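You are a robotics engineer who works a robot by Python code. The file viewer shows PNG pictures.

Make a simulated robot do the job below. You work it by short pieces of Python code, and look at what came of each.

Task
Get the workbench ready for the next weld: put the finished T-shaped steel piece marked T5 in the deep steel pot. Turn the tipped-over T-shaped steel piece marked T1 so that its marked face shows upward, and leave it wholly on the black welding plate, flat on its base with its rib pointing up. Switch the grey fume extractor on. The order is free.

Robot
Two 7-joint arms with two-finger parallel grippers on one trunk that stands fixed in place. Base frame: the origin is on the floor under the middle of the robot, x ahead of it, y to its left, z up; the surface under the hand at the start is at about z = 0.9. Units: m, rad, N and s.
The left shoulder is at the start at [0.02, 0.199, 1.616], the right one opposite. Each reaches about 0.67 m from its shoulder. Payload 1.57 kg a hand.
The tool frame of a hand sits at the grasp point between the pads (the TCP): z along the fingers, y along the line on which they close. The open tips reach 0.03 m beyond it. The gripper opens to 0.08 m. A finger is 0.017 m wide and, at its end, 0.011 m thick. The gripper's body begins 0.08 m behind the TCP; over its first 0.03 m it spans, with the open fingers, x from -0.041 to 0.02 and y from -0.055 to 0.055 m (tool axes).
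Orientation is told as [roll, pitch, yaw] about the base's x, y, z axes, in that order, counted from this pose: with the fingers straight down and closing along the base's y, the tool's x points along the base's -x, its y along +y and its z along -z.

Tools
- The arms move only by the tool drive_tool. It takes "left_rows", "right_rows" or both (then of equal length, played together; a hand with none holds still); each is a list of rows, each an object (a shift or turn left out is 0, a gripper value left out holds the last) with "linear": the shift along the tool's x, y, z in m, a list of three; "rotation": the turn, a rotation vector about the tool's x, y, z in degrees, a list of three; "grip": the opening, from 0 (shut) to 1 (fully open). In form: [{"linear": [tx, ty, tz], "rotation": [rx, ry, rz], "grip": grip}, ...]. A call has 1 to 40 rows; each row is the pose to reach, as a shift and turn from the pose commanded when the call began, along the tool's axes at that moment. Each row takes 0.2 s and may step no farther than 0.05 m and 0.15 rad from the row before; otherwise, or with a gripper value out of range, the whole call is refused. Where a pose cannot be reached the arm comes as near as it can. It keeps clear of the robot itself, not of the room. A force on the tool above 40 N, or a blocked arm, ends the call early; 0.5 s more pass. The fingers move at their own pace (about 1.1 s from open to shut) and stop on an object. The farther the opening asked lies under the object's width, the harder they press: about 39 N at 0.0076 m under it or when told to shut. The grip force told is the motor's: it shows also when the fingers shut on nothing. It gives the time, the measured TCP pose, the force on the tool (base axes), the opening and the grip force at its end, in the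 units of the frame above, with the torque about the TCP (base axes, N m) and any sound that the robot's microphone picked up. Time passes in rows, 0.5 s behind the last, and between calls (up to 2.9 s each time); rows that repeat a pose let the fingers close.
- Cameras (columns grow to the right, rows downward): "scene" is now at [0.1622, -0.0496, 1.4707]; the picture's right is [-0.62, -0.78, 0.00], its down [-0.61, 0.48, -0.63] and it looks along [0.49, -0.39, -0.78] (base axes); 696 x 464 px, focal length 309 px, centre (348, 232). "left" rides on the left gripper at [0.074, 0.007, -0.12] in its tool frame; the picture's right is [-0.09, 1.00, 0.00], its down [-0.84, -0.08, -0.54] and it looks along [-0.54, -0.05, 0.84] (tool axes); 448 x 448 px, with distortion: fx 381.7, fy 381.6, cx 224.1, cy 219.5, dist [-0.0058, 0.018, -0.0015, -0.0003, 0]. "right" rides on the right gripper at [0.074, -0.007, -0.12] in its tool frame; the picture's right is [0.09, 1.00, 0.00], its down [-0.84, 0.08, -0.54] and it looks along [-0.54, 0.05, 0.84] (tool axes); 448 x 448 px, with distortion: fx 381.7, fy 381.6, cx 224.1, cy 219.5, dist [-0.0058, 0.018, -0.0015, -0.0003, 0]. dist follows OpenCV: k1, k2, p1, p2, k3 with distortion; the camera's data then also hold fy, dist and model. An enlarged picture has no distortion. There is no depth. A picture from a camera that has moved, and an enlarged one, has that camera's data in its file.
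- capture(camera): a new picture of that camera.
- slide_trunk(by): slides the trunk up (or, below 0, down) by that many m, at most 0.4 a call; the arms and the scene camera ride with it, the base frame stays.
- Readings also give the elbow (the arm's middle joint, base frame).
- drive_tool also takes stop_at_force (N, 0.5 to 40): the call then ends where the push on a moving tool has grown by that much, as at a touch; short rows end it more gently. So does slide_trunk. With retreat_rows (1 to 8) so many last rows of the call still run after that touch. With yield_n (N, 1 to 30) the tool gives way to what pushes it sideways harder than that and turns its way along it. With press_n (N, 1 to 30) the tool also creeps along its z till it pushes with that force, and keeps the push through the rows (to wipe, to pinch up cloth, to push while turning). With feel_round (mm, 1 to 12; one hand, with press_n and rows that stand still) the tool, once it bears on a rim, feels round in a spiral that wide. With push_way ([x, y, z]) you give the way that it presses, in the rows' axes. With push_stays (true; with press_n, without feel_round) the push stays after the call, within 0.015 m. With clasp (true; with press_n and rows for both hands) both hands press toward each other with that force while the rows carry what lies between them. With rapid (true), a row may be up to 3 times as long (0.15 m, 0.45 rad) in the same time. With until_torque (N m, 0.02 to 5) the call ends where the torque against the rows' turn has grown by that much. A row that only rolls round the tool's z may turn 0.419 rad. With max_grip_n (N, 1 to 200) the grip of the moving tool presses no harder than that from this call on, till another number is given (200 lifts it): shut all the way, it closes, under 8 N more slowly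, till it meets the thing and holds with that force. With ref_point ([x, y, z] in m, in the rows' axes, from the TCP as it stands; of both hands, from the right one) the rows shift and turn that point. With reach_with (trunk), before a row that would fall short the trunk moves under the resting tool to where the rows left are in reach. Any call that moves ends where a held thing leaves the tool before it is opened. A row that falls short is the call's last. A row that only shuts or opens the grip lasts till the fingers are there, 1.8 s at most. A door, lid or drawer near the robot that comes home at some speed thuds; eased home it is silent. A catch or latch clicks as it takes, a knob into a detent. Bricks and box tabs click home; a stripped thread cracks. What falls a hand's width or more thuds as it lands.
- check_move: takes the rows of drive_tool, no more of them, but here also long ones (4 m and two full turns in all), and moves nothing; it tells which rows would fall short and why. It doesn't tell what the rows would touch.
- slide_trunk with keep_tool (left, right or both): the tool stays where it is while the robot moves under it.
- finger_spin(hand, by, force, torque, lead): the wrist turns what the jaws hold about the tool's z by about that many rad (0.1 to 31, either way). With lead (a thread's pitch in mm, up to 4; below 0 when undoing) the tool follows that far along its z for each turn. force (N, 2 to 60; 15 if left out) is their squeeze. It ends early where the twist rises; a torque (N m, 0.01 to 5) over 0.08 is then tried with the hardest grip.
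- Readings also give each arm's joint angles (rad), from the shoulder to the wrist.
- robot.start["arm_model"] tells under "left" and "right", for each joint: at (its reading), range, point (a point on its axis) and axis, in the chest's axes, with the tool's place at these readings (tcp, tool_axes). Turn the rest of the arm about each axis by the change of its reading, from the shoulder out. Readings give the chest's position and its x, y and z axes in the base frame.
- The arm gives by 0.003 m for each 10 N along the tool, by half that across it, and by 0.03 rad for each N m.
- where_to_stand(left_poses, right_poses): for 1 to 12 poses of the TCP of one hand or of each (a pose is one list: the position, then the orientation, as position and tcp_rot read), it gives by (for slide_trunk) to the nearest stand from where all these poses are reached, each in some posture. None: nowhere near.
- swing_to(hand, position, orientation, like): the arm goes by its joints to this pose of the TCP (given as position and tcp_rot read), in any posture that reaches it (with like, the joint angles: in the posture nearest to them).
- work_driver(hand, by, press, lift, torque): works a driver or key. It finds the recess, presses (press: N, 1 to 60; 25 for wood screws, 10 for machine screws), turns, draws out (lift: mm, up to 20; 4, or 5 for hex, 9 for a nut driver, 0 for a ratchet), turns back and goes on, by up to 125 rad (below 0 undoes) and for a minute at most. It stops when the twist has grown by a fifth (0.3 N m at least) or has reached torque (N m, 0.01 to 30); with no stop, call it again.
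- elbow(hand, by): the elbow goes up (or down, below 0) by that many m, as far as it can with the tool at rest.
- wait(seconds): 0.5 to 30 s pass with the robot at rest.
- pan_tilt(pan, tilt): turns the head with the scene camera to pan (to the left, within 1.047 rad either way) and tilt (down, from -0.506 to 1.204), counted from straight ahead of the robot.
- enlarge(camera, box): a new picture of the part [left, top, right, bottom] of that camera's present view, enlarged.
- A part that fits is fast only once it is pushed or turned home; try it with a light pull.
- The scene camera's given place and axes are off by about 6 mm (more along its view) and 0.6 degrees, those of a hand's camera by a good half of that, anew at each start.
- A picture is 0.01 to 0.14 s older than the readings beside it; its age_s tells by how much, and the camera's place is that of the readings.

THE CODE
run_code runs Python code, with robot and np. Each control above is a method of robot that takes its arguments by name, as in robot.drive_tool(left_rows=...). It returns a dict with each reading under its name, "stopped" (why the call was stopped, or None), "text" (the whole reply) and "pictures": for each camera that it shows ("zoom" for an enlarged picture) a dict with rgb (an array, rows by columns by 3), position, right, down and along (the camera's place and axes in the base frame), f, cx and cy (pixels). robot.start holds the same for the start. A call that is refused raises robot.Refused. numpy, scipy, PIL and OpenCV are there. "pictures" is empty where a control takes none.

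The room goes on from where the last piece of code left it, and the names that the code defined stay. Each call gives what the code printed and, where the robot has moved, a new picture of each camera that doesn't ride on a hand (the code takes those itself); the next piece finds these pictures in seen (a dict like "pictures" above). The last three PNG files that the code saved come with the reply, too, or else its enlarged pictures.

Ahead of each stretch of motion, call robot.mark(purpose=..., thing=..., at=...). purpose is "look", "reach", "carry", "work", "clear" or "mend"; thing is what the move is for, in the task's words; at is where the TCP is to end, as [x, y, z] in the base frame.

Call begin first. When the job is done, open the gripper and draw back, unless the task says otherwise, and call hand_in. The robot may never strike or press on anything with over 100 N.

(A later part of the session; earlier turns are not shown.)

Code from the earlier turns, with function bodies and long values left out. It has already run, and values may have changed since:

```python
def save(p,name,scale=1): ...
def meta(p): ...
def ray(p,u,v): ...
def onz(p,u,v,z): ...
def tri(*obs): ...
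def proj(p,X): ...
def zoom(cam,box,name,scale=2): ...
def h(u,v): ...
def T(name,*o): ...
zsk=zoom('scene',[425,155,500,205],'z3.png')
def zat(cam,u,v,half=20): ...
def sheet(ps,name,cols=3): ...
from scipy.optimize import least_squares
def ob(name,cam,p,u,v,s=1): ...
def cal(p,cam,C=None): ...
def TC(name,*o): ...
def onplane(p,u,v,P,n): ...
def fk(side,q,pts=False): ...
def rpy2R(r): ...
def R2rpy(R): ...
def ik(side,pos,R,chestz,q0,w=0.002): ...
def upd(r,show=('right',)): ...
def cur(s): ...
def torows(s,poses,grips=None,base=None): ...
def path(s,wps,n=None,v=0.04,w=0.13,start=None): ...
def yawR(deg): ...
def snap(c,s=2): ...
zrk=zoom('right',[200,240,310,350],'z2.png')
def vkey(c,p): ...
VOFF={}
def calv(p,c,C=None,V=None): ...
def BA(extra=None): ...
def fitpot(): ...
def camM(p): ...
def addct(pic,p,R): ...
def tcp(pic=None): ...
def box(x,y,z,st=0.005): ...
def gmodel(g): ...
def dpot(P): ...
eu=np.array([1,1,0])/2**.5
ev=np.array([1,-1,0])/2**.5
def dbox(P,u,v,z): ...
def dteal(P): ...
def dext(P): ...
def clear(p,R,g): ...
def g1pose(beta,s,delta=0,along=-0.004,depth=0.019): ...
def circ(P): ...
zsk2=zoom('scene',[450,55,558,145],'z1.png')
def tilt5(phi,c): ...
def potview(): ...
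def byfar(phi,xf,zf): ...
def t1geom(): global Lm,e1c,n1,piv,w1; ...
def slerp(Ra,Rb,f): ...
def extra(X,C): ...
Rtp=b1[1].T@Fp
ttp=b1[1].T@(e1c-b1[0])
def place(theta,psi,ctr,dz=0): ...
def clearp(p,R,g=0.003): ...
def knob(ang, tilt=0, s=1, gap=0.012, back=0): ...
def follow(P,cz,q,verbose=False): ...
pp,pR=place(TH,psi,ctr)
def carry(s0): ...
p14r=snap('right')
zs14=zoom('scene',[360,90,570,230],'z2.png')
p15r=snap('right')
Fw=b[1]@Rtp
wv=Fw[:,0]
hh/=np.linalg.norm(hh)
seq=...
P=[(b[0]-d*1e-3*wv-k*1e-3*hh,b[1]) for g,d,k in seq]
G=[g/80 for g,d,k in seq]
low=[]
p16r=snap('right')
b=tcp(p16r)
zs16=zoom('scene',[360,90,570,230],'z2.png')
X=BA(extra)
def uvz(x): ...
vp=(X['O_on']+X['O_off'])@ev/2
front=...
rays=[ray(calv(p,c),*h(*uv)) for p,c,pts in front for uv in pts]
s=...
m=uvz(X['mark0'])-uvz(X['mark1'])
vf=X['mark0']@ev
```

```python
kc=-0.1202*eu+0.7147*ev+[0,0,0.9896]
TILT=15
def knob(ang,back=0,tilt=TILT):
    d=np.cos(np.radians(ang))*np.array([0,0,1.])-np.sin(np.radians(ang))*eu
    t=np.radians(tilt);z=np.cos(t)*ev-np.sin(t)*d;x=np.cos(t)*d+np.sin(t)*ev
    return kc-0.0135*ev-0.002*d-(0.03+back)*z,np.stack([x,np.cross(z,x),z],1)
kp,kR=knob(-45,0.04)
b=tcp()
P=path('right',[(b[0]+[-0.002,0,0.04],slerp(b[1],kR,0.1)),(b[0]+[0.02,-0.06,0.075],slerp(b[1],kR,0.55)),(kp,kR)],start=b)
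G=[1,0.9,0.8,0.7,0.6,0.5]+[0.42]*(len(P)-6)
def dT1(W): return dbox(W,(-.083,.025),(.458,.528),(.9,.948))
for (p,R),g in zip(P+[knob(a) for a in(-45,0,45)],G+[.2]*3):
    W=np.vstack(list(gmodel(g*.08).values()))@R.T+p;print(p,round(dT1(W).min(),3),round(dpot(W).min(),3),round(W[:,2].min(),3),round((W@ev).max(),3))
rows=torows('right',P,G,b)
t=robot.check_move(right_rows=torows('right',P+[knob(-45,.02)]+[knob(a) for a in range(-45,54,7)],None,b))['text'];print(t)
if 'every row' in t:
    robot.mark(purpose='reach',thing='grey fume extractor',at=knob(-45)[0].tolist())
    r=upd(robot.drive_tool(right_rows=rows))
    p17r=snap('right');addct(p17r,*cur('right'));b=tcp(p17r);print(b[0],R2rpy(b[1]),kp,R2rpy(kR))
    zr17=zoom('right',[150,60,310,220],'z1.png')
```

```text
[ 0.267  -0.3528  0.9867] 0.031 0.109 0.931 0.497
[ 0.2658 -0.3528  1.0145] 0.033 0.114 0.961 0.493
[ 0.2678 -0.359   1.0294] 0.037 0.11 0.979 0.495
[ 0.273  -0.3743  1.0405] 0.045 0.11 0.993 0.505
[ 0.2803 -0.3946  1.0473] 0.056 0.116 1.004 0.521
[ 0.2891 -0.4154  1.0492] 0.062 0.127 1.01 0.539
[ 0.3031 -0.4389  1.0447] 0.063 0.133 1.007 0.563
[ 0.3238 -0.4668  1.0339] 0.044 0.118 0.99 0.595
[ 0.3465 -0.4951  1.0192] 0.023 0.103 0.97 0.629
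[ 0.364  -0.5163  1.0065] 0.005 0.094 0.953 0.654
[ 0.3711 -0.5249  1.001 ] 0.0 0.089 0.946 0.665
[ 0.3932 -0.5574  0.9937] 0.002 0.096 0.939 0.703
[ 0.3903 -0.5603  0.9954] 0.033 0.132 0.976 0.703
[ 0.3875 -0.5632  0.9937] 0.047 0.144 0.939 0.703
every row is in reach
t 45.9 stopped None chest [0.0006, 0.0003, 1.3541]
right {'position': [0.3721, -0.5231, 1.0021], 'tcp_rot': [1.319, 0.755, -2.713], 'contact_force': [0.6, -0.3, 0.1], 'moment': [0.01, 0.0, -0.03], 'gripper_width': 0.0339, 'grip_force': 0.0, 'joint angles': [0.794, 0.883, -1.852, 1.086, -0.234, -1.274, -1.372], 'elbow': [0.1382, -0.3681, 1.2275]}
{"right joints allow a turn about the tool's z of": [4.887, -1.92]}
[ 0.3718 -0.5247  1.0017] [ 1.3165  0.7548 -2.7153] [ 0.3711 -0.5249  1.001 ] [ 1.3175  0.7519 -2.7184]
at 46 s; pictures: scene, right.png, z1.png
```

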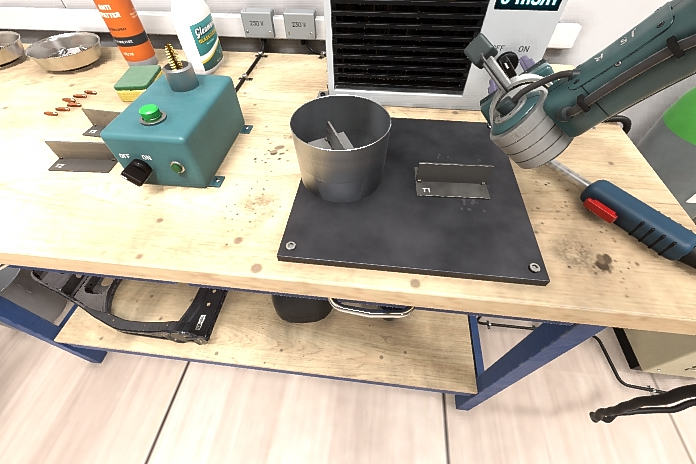

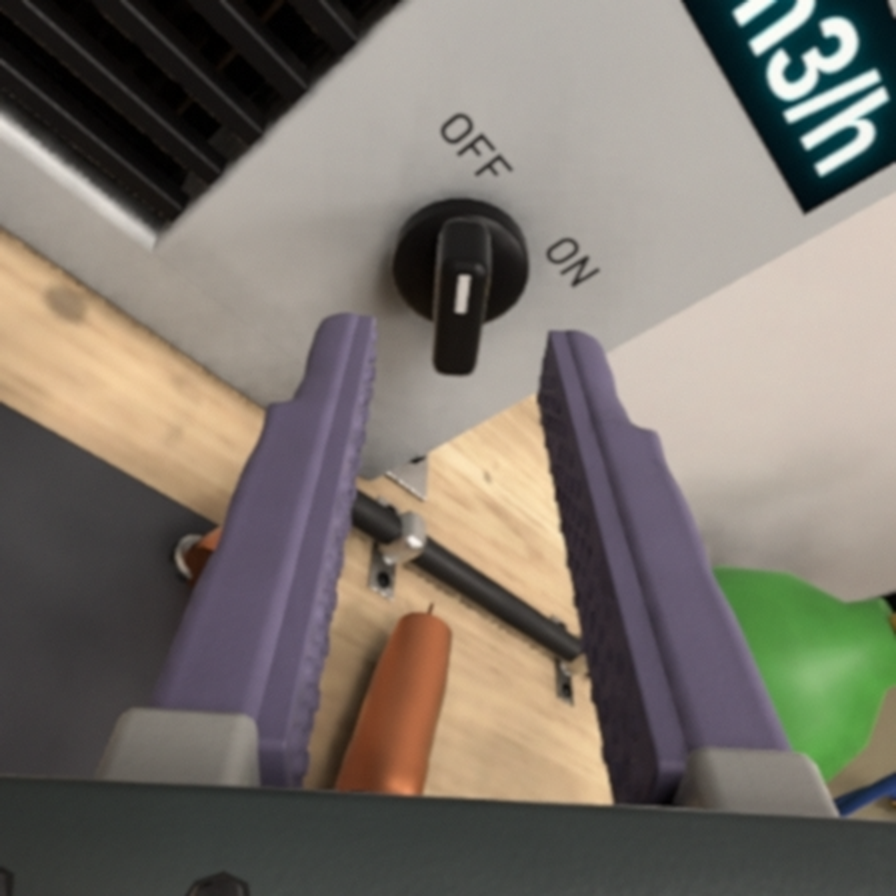

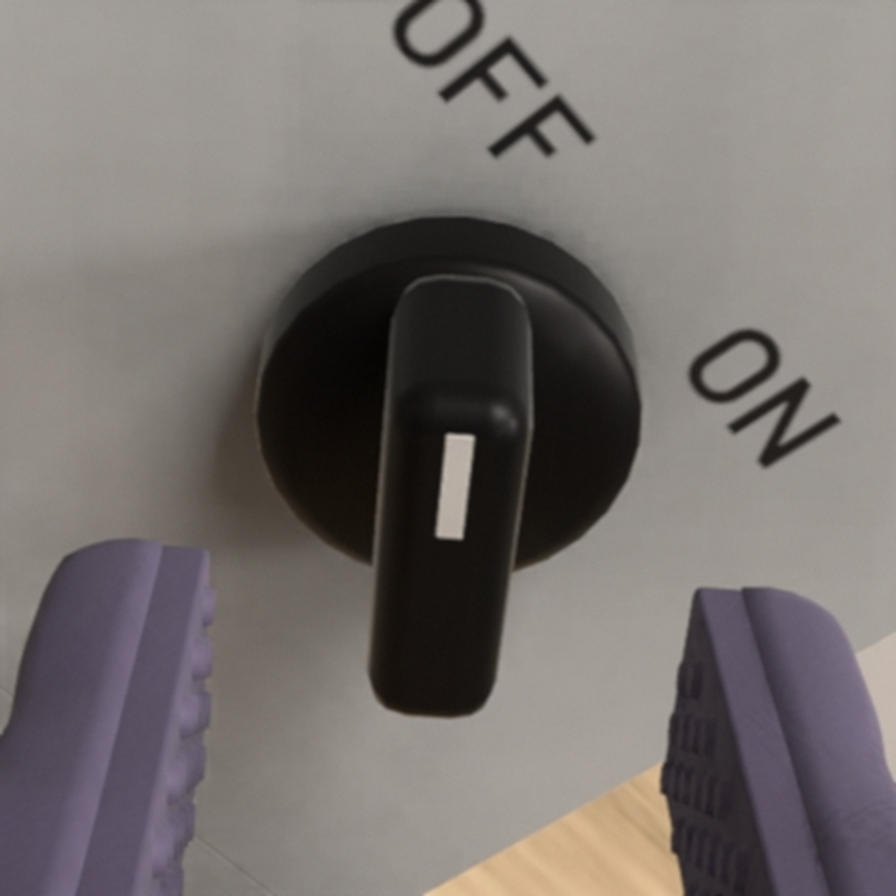

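```python
zs17=zoom('scene',[360,90,570,230],'z2.png')
print([uvz(onz(cal(zs17,'scene'),*h(*uv),.9145)) for uv in[(376,698),(861,721)]])
for n,uv in dict(mark0=(461,435),mark1=(449,539),O_on=(735,366)).items(): ob(n,'right',zr17,*uv,2)
ob('O_off','right',p17r,457,129,2);ob('spot3','right',p17r,66,301,2)
X=BA(extra)
for n in['mark0','mark1','O_on','O_off']: print(n,uvz(X[n]))
print(VOFF[vkey('right',p17r)])
vp=(X['O_on']+X['O_off'])@ev/2
q=cal(zr17,'right')
Pd=np.array([uvz(onplane(q,*h(*uv),(vp-0.0077)*ev,ev))[[0,2,1]] for uv in[(257,410),(275,480),(320,535),(370,565),(515,569),(575,535),(625,475),(640,410),(600,320),(450,254),(330,289)]])
print(circ(Pd))
p,R=b
ty=np.mean([(R.T@(onplane(q,*h(*uv),p+0.03*R[:,2],R[:,2])-p))[1] for uv in[(209,550),(698,589)]]);print('tip y',ty)
for uv in[(461,435),(449,539),(431,716)]: 
    x=onplane(q,*h(*uv),X['mark0'],ev);print(R.T@(x-p),uvz(x))
def g2():
    a=np.linspace(0,2*np.pi,36)
    return np.vstack([box((-.024,.022),(-.057,.057),(-.135,-.08)),box((-.047,-.02),(-.025,.025),(-.135,-.085)),[[.045*np.cos(t),.045*np.sin(t),z] for t in a for z in np.arange(-.25,-.134,.005)]])
for bk in(0.04,0.02,0):
    p,R=knob(-45,bk);W=g2()@R.T+p;print(bk,dbox(W,(-.081,.023),(.488,.499),(.9,.948)).min(),W[:,2].min())
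```

```text
[array([0.0203, 0.4586, 0.9145]), array([-0.0789,  0.4627,  0.9145])]
cost 49.95300978834299 {'scene': array([ 0.0028,  0.0015, -0.0121, -0.0006, -0.0095,  0.0022]), 'left': array([-0.0008, -0.001 , -0.0025,  0.002 , -0.0029, -0.0006]), 'right': array([-0.0004, -0.0024,  0.0051, -0.0013, -0.0074,  0.0042])}
mark0 [-0.1094  0.684   1.0011]
mark1 [-0.1169  0.6841  0.9935]
O_on [-0.1362  0.7144  1.0116]
O_off [-0.0932  0.7144  1.0115]
[ 0.0004  0.     -0.     -0.      0.      0.0001]
(array([-0.1207,  0.9899,  0.0177]), np.float64(0.0002882396121362124))
tip y 0.0003688525495145374
[0.0111 0.0008 0.0489] [-0.1099  0.684   1.0009]
[0.0009 0.0008 0.0516] [-0.1173  0.684   0.9935]
[-0.0186  0.001   0.0567] [-0.1317  0.684   0.9793]
0.04 0.020285548845613236 0.9589403003484134
0.02 0.02449265972649144 0.955280046310569
0 0.0323160472889243 0.9516197922727245
at 46 s; pictures: z2.png
```

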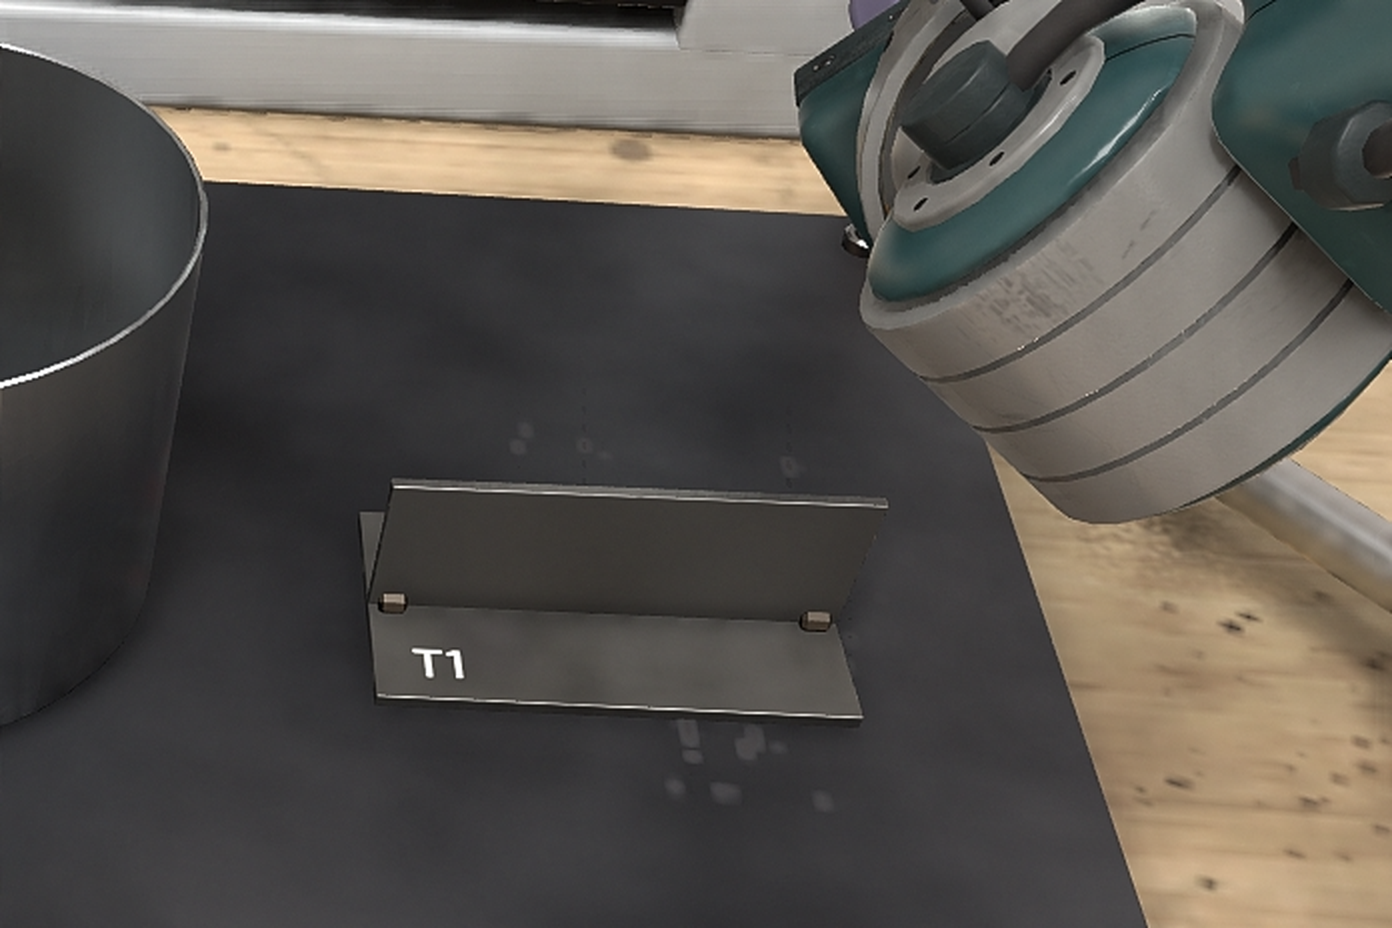

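```python
kc=-0.1203*eu+0.7144*ev+[0,0,0.9897]
b=tcp()
P=path('right',[knob(-45)],start=b,v=0.02);P+=[P[-1]];G=[0.36]*(len(P)-1)+[0]
r=upd(robot.drive_tool(right_rows=torows('right',P,G,b),max_grip_n=25))
assert r['stopped'] is None and 0.007<r['right_gripper_width']<0.016 and np.linalg.norm(r['right_contact_force'])<12
b=tcp();print(b[0],knob(-45)[0])
P=[knob(a) for a in(-42,-36,-29,-22,-15,-8,-1,6,13,20,27,33,38,42,45)]
robot.mark(purpose='work',thing='grey fume extractor',at=P[-1][0].tolist())
r=upd(robot.drive_tool(right_rows=torows('right',P,None,b),until_torque=0.8));print(r['text'][-400:])
p18r=snap('right');b=tcp(p18r);print(b[0],R2rpy(b[1]),P[-1][0],R2rpy(P[-1][1]))
```

```text
t 48.6 stopped None chest [0.0005, 0.0001, 1.3541]
right {'position': [0.3938, -0.5568, 0.9946], 'tcp_rot': [1.321, 0.75, -2.714], 'contact_force': [-3.8, 0.5, 5.6], 'moment': [-0.07, 0.0, -0.05], 'gripper_width': 0.0117, 'grip_force': 22.3, 'joint angles': [0.766, 0.738, -1.838, 0.668, -0.237, -1.011, -1.316], 'elbow': [0.1488, -0.3391, 1.2072]}
{"right joints allow a turn about the tool's z of": [4.538, -1.92]}
[ 0.3923 -0.556   0.9936] [ 0.3929 -0.5573  0.9938]
t 51.9 stopped None chest [0.0003, 0.0002, 1.354]
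right {'position': [0.3869, -0.5627, 0.9949], 'tcp_rot': [-1.313, 0.754, 1.154], 'contact_force': [-2.4, 0.1, 1.9], 'moment': [-0.1, -0.1, 0.09], 'gripper_width': 0.0117, 'grip_force': 22.7, 'joint angles': [0.555, 0.922, -1.578, 0.705, -0.958, -0.812, 0.649], 'elbow': [0.1065, -0.377, 1.2155]}
{"right joints allow a turn about the tool's z of": [2.443, -3.84], 'heard': 'click'}
grip_force: 22.7
right_joint angles: [0.555, 0.922, -1.578, 0.705, -0.958, -0.812, 0.649]
right_elbow: [0.1065, -0.377, 1.2155]
right joints allow a turn about the tool's z of: [2.443, -3.84]
trunk travel left (down, up): [-0.729, 0.511]
chest position: [0.0003, 0.0002, 1.354]
chest axes: [[1.0, 0.0, -0.0005], [0.0, 1.0, -0.0001], [0.0005, 0.0001, 1.0]]
head pan, tilt: [-0.672, 0.892]
heard: click
[ 0.3856 -0.5636  0.9941] [-1.311   0.7554  1.1542] [ 0.3872 -0.5631  0.9938] [-1.3175  0.7519  1.1476]
at 52 s; pictures: scene, right.png
```

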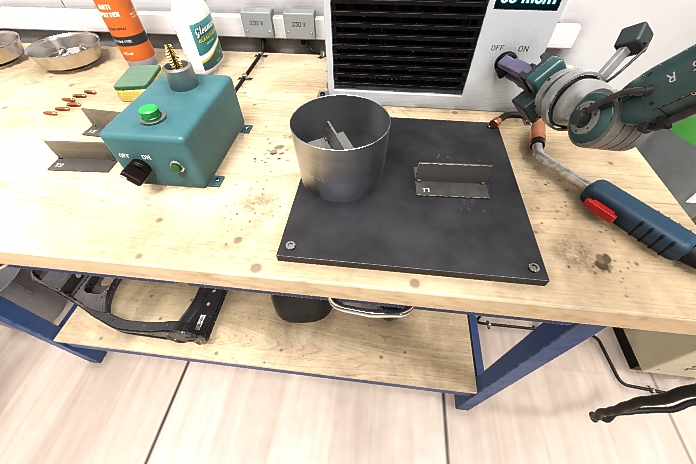

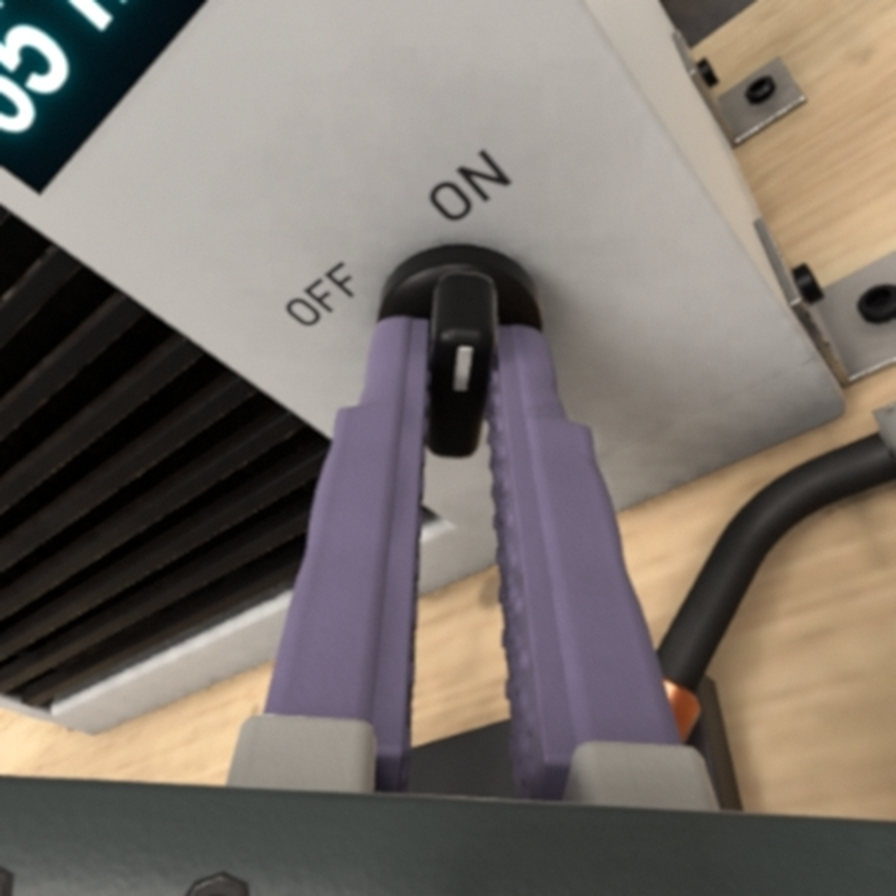

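```python
b=tcp();z=b[1][:,2]
P=[b]+path('right',[(b[0]-0.04*z,b[1]),(b[0]-0.11*z+[0,0,0.085],b[1])],start=b,v=0.035)
G=[0.45,0.6,0.8]+[1]*(len(P)-3)
rows=torows('right',P,G,b)
t=robot.check_move(right_rows=rows)['text'];print(t);assert 'every row' in t
robot.mark(purpose='clear',thing='grey fume extractor',at=P[-1][0].tolist())
r=upd(robot.drive_tool(right_rows=rows))
p19r=snap('right')
z=zoom('scene',[270,0,600,220],'z1.png')
z=zoom('scene',[0,0,330,220],'z2.png')
```

```text
every row is in reach
t 56.8 stopped None chest [0.0, -0.0001, 1.3538]
right {'position': [0.2993, -0.5015, 1.1], 'tcp_rot': [-1.309, 0.753, 1.156], 'contact_force': [0.0, -0.7, -0.1], 'moment': [0.01, 0.02, 0.02], 'gripper_width': 0.08, 'grip_force': 0.0, 'joint angles': [0.497, 1.581, -1.597, 1.934, -0.737, -1.251, 0.215], 'elbow': [0.03, -0.4382, 1.3342]}
{"right joints allow a turn about the tool's z of": [2.793, -3.142]}
at 58 s; pictures: scene, right.png, z1.png, z2.png
```

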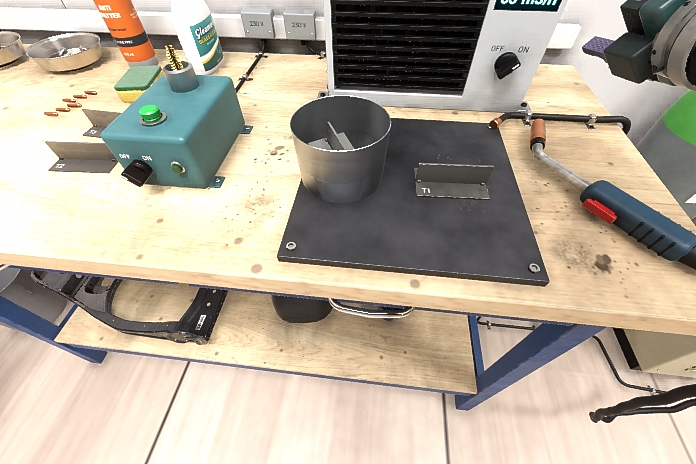

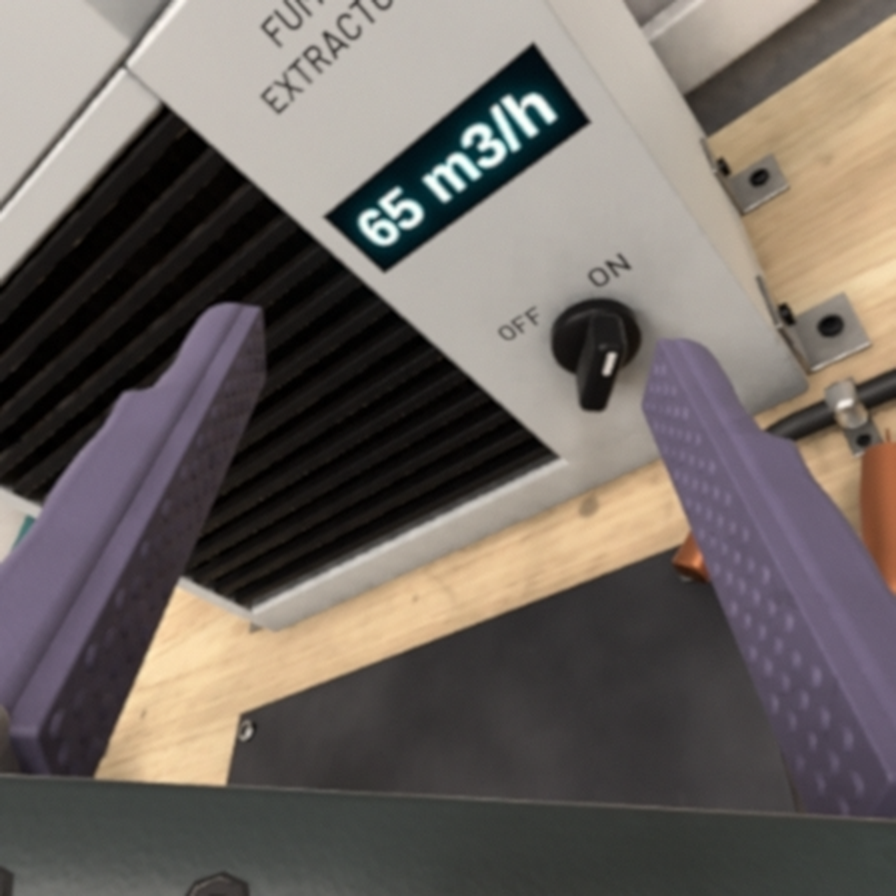

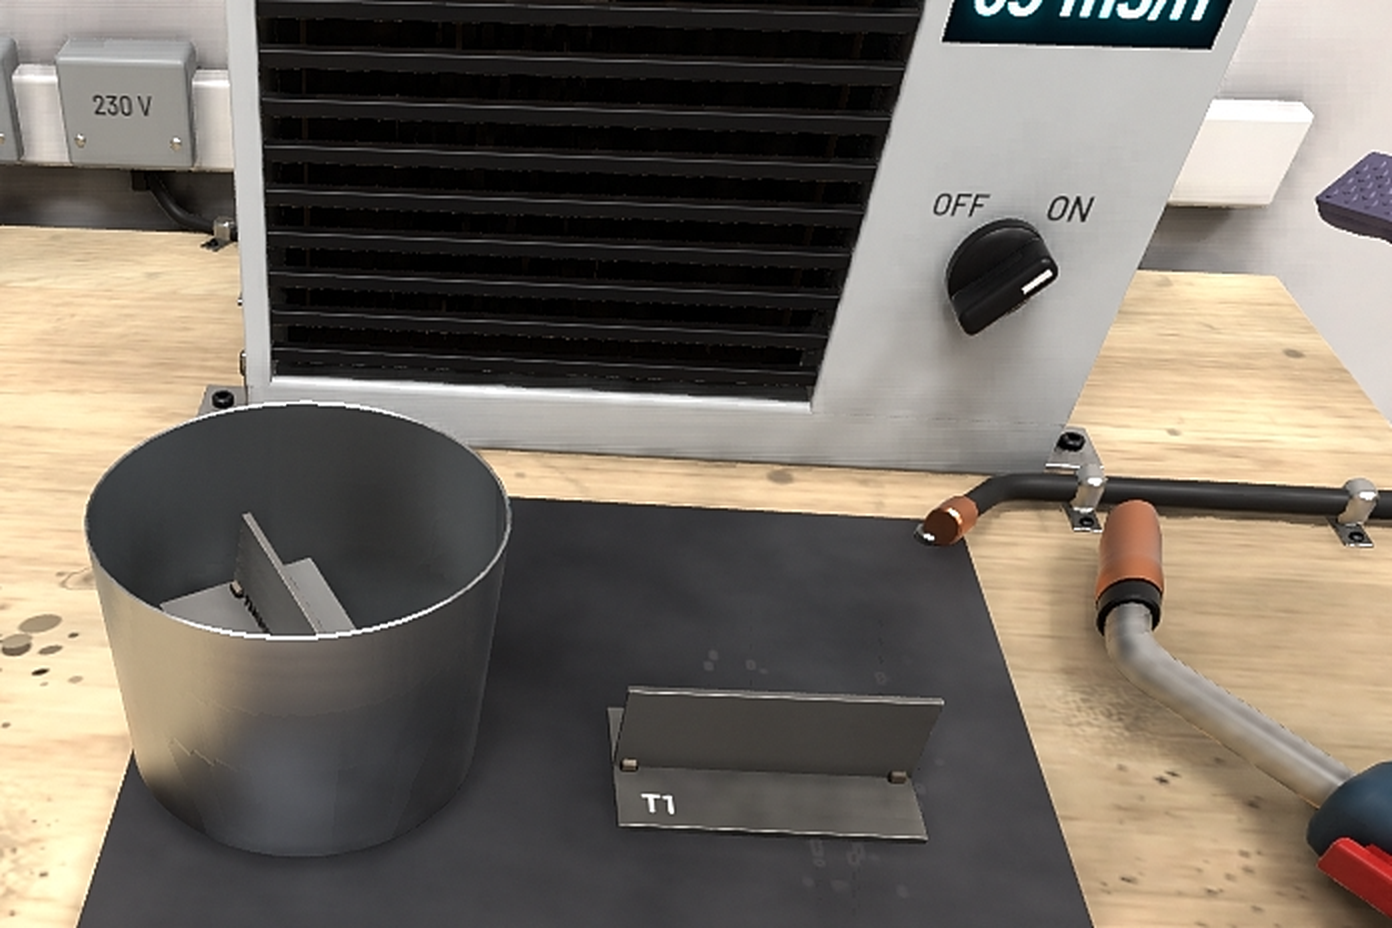

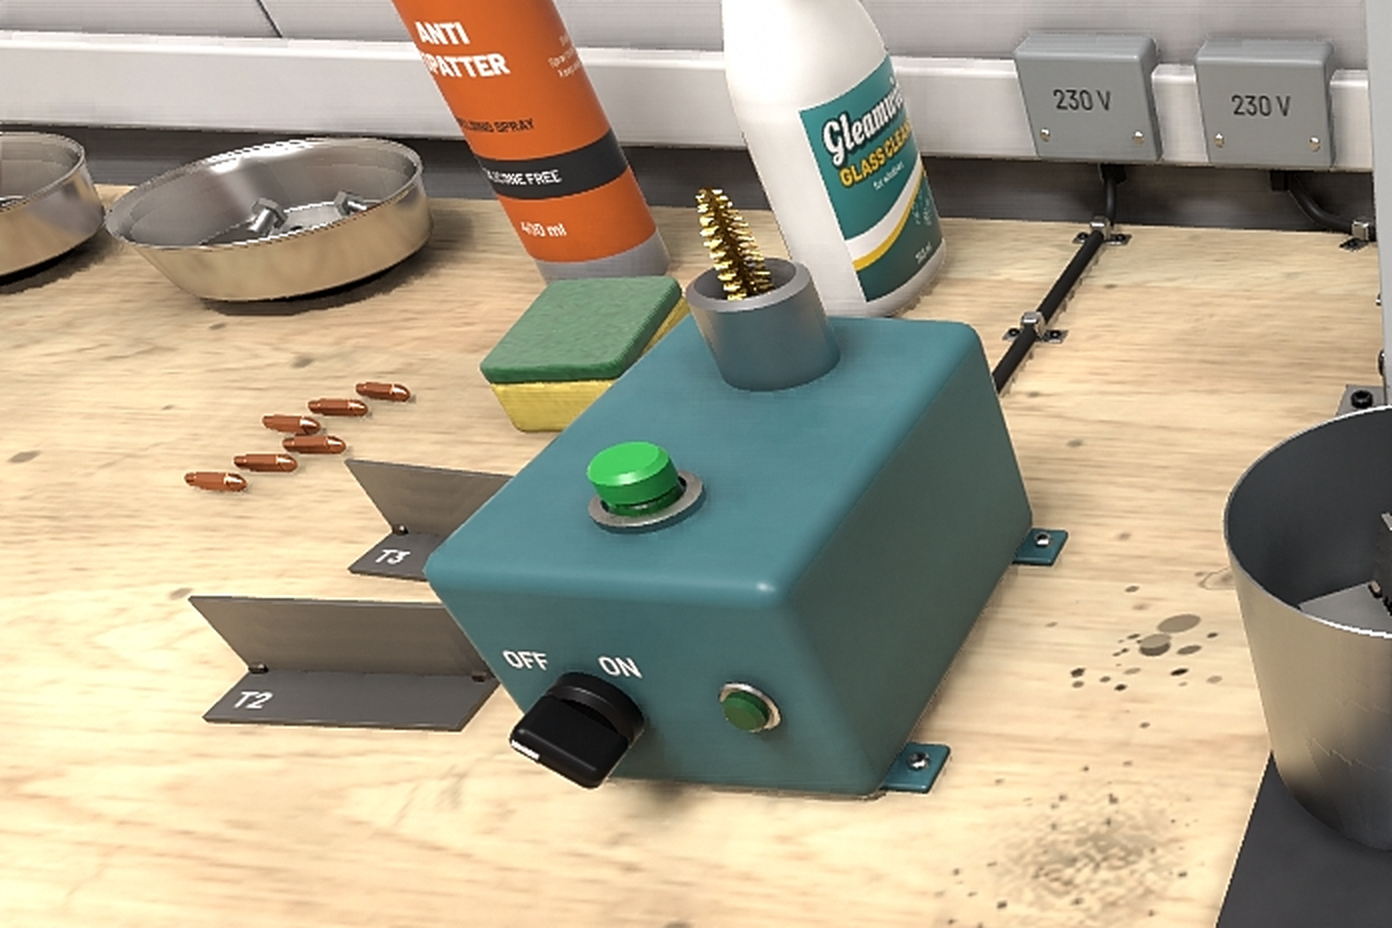

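Request:
hand_in()

```text
Handed in.
```

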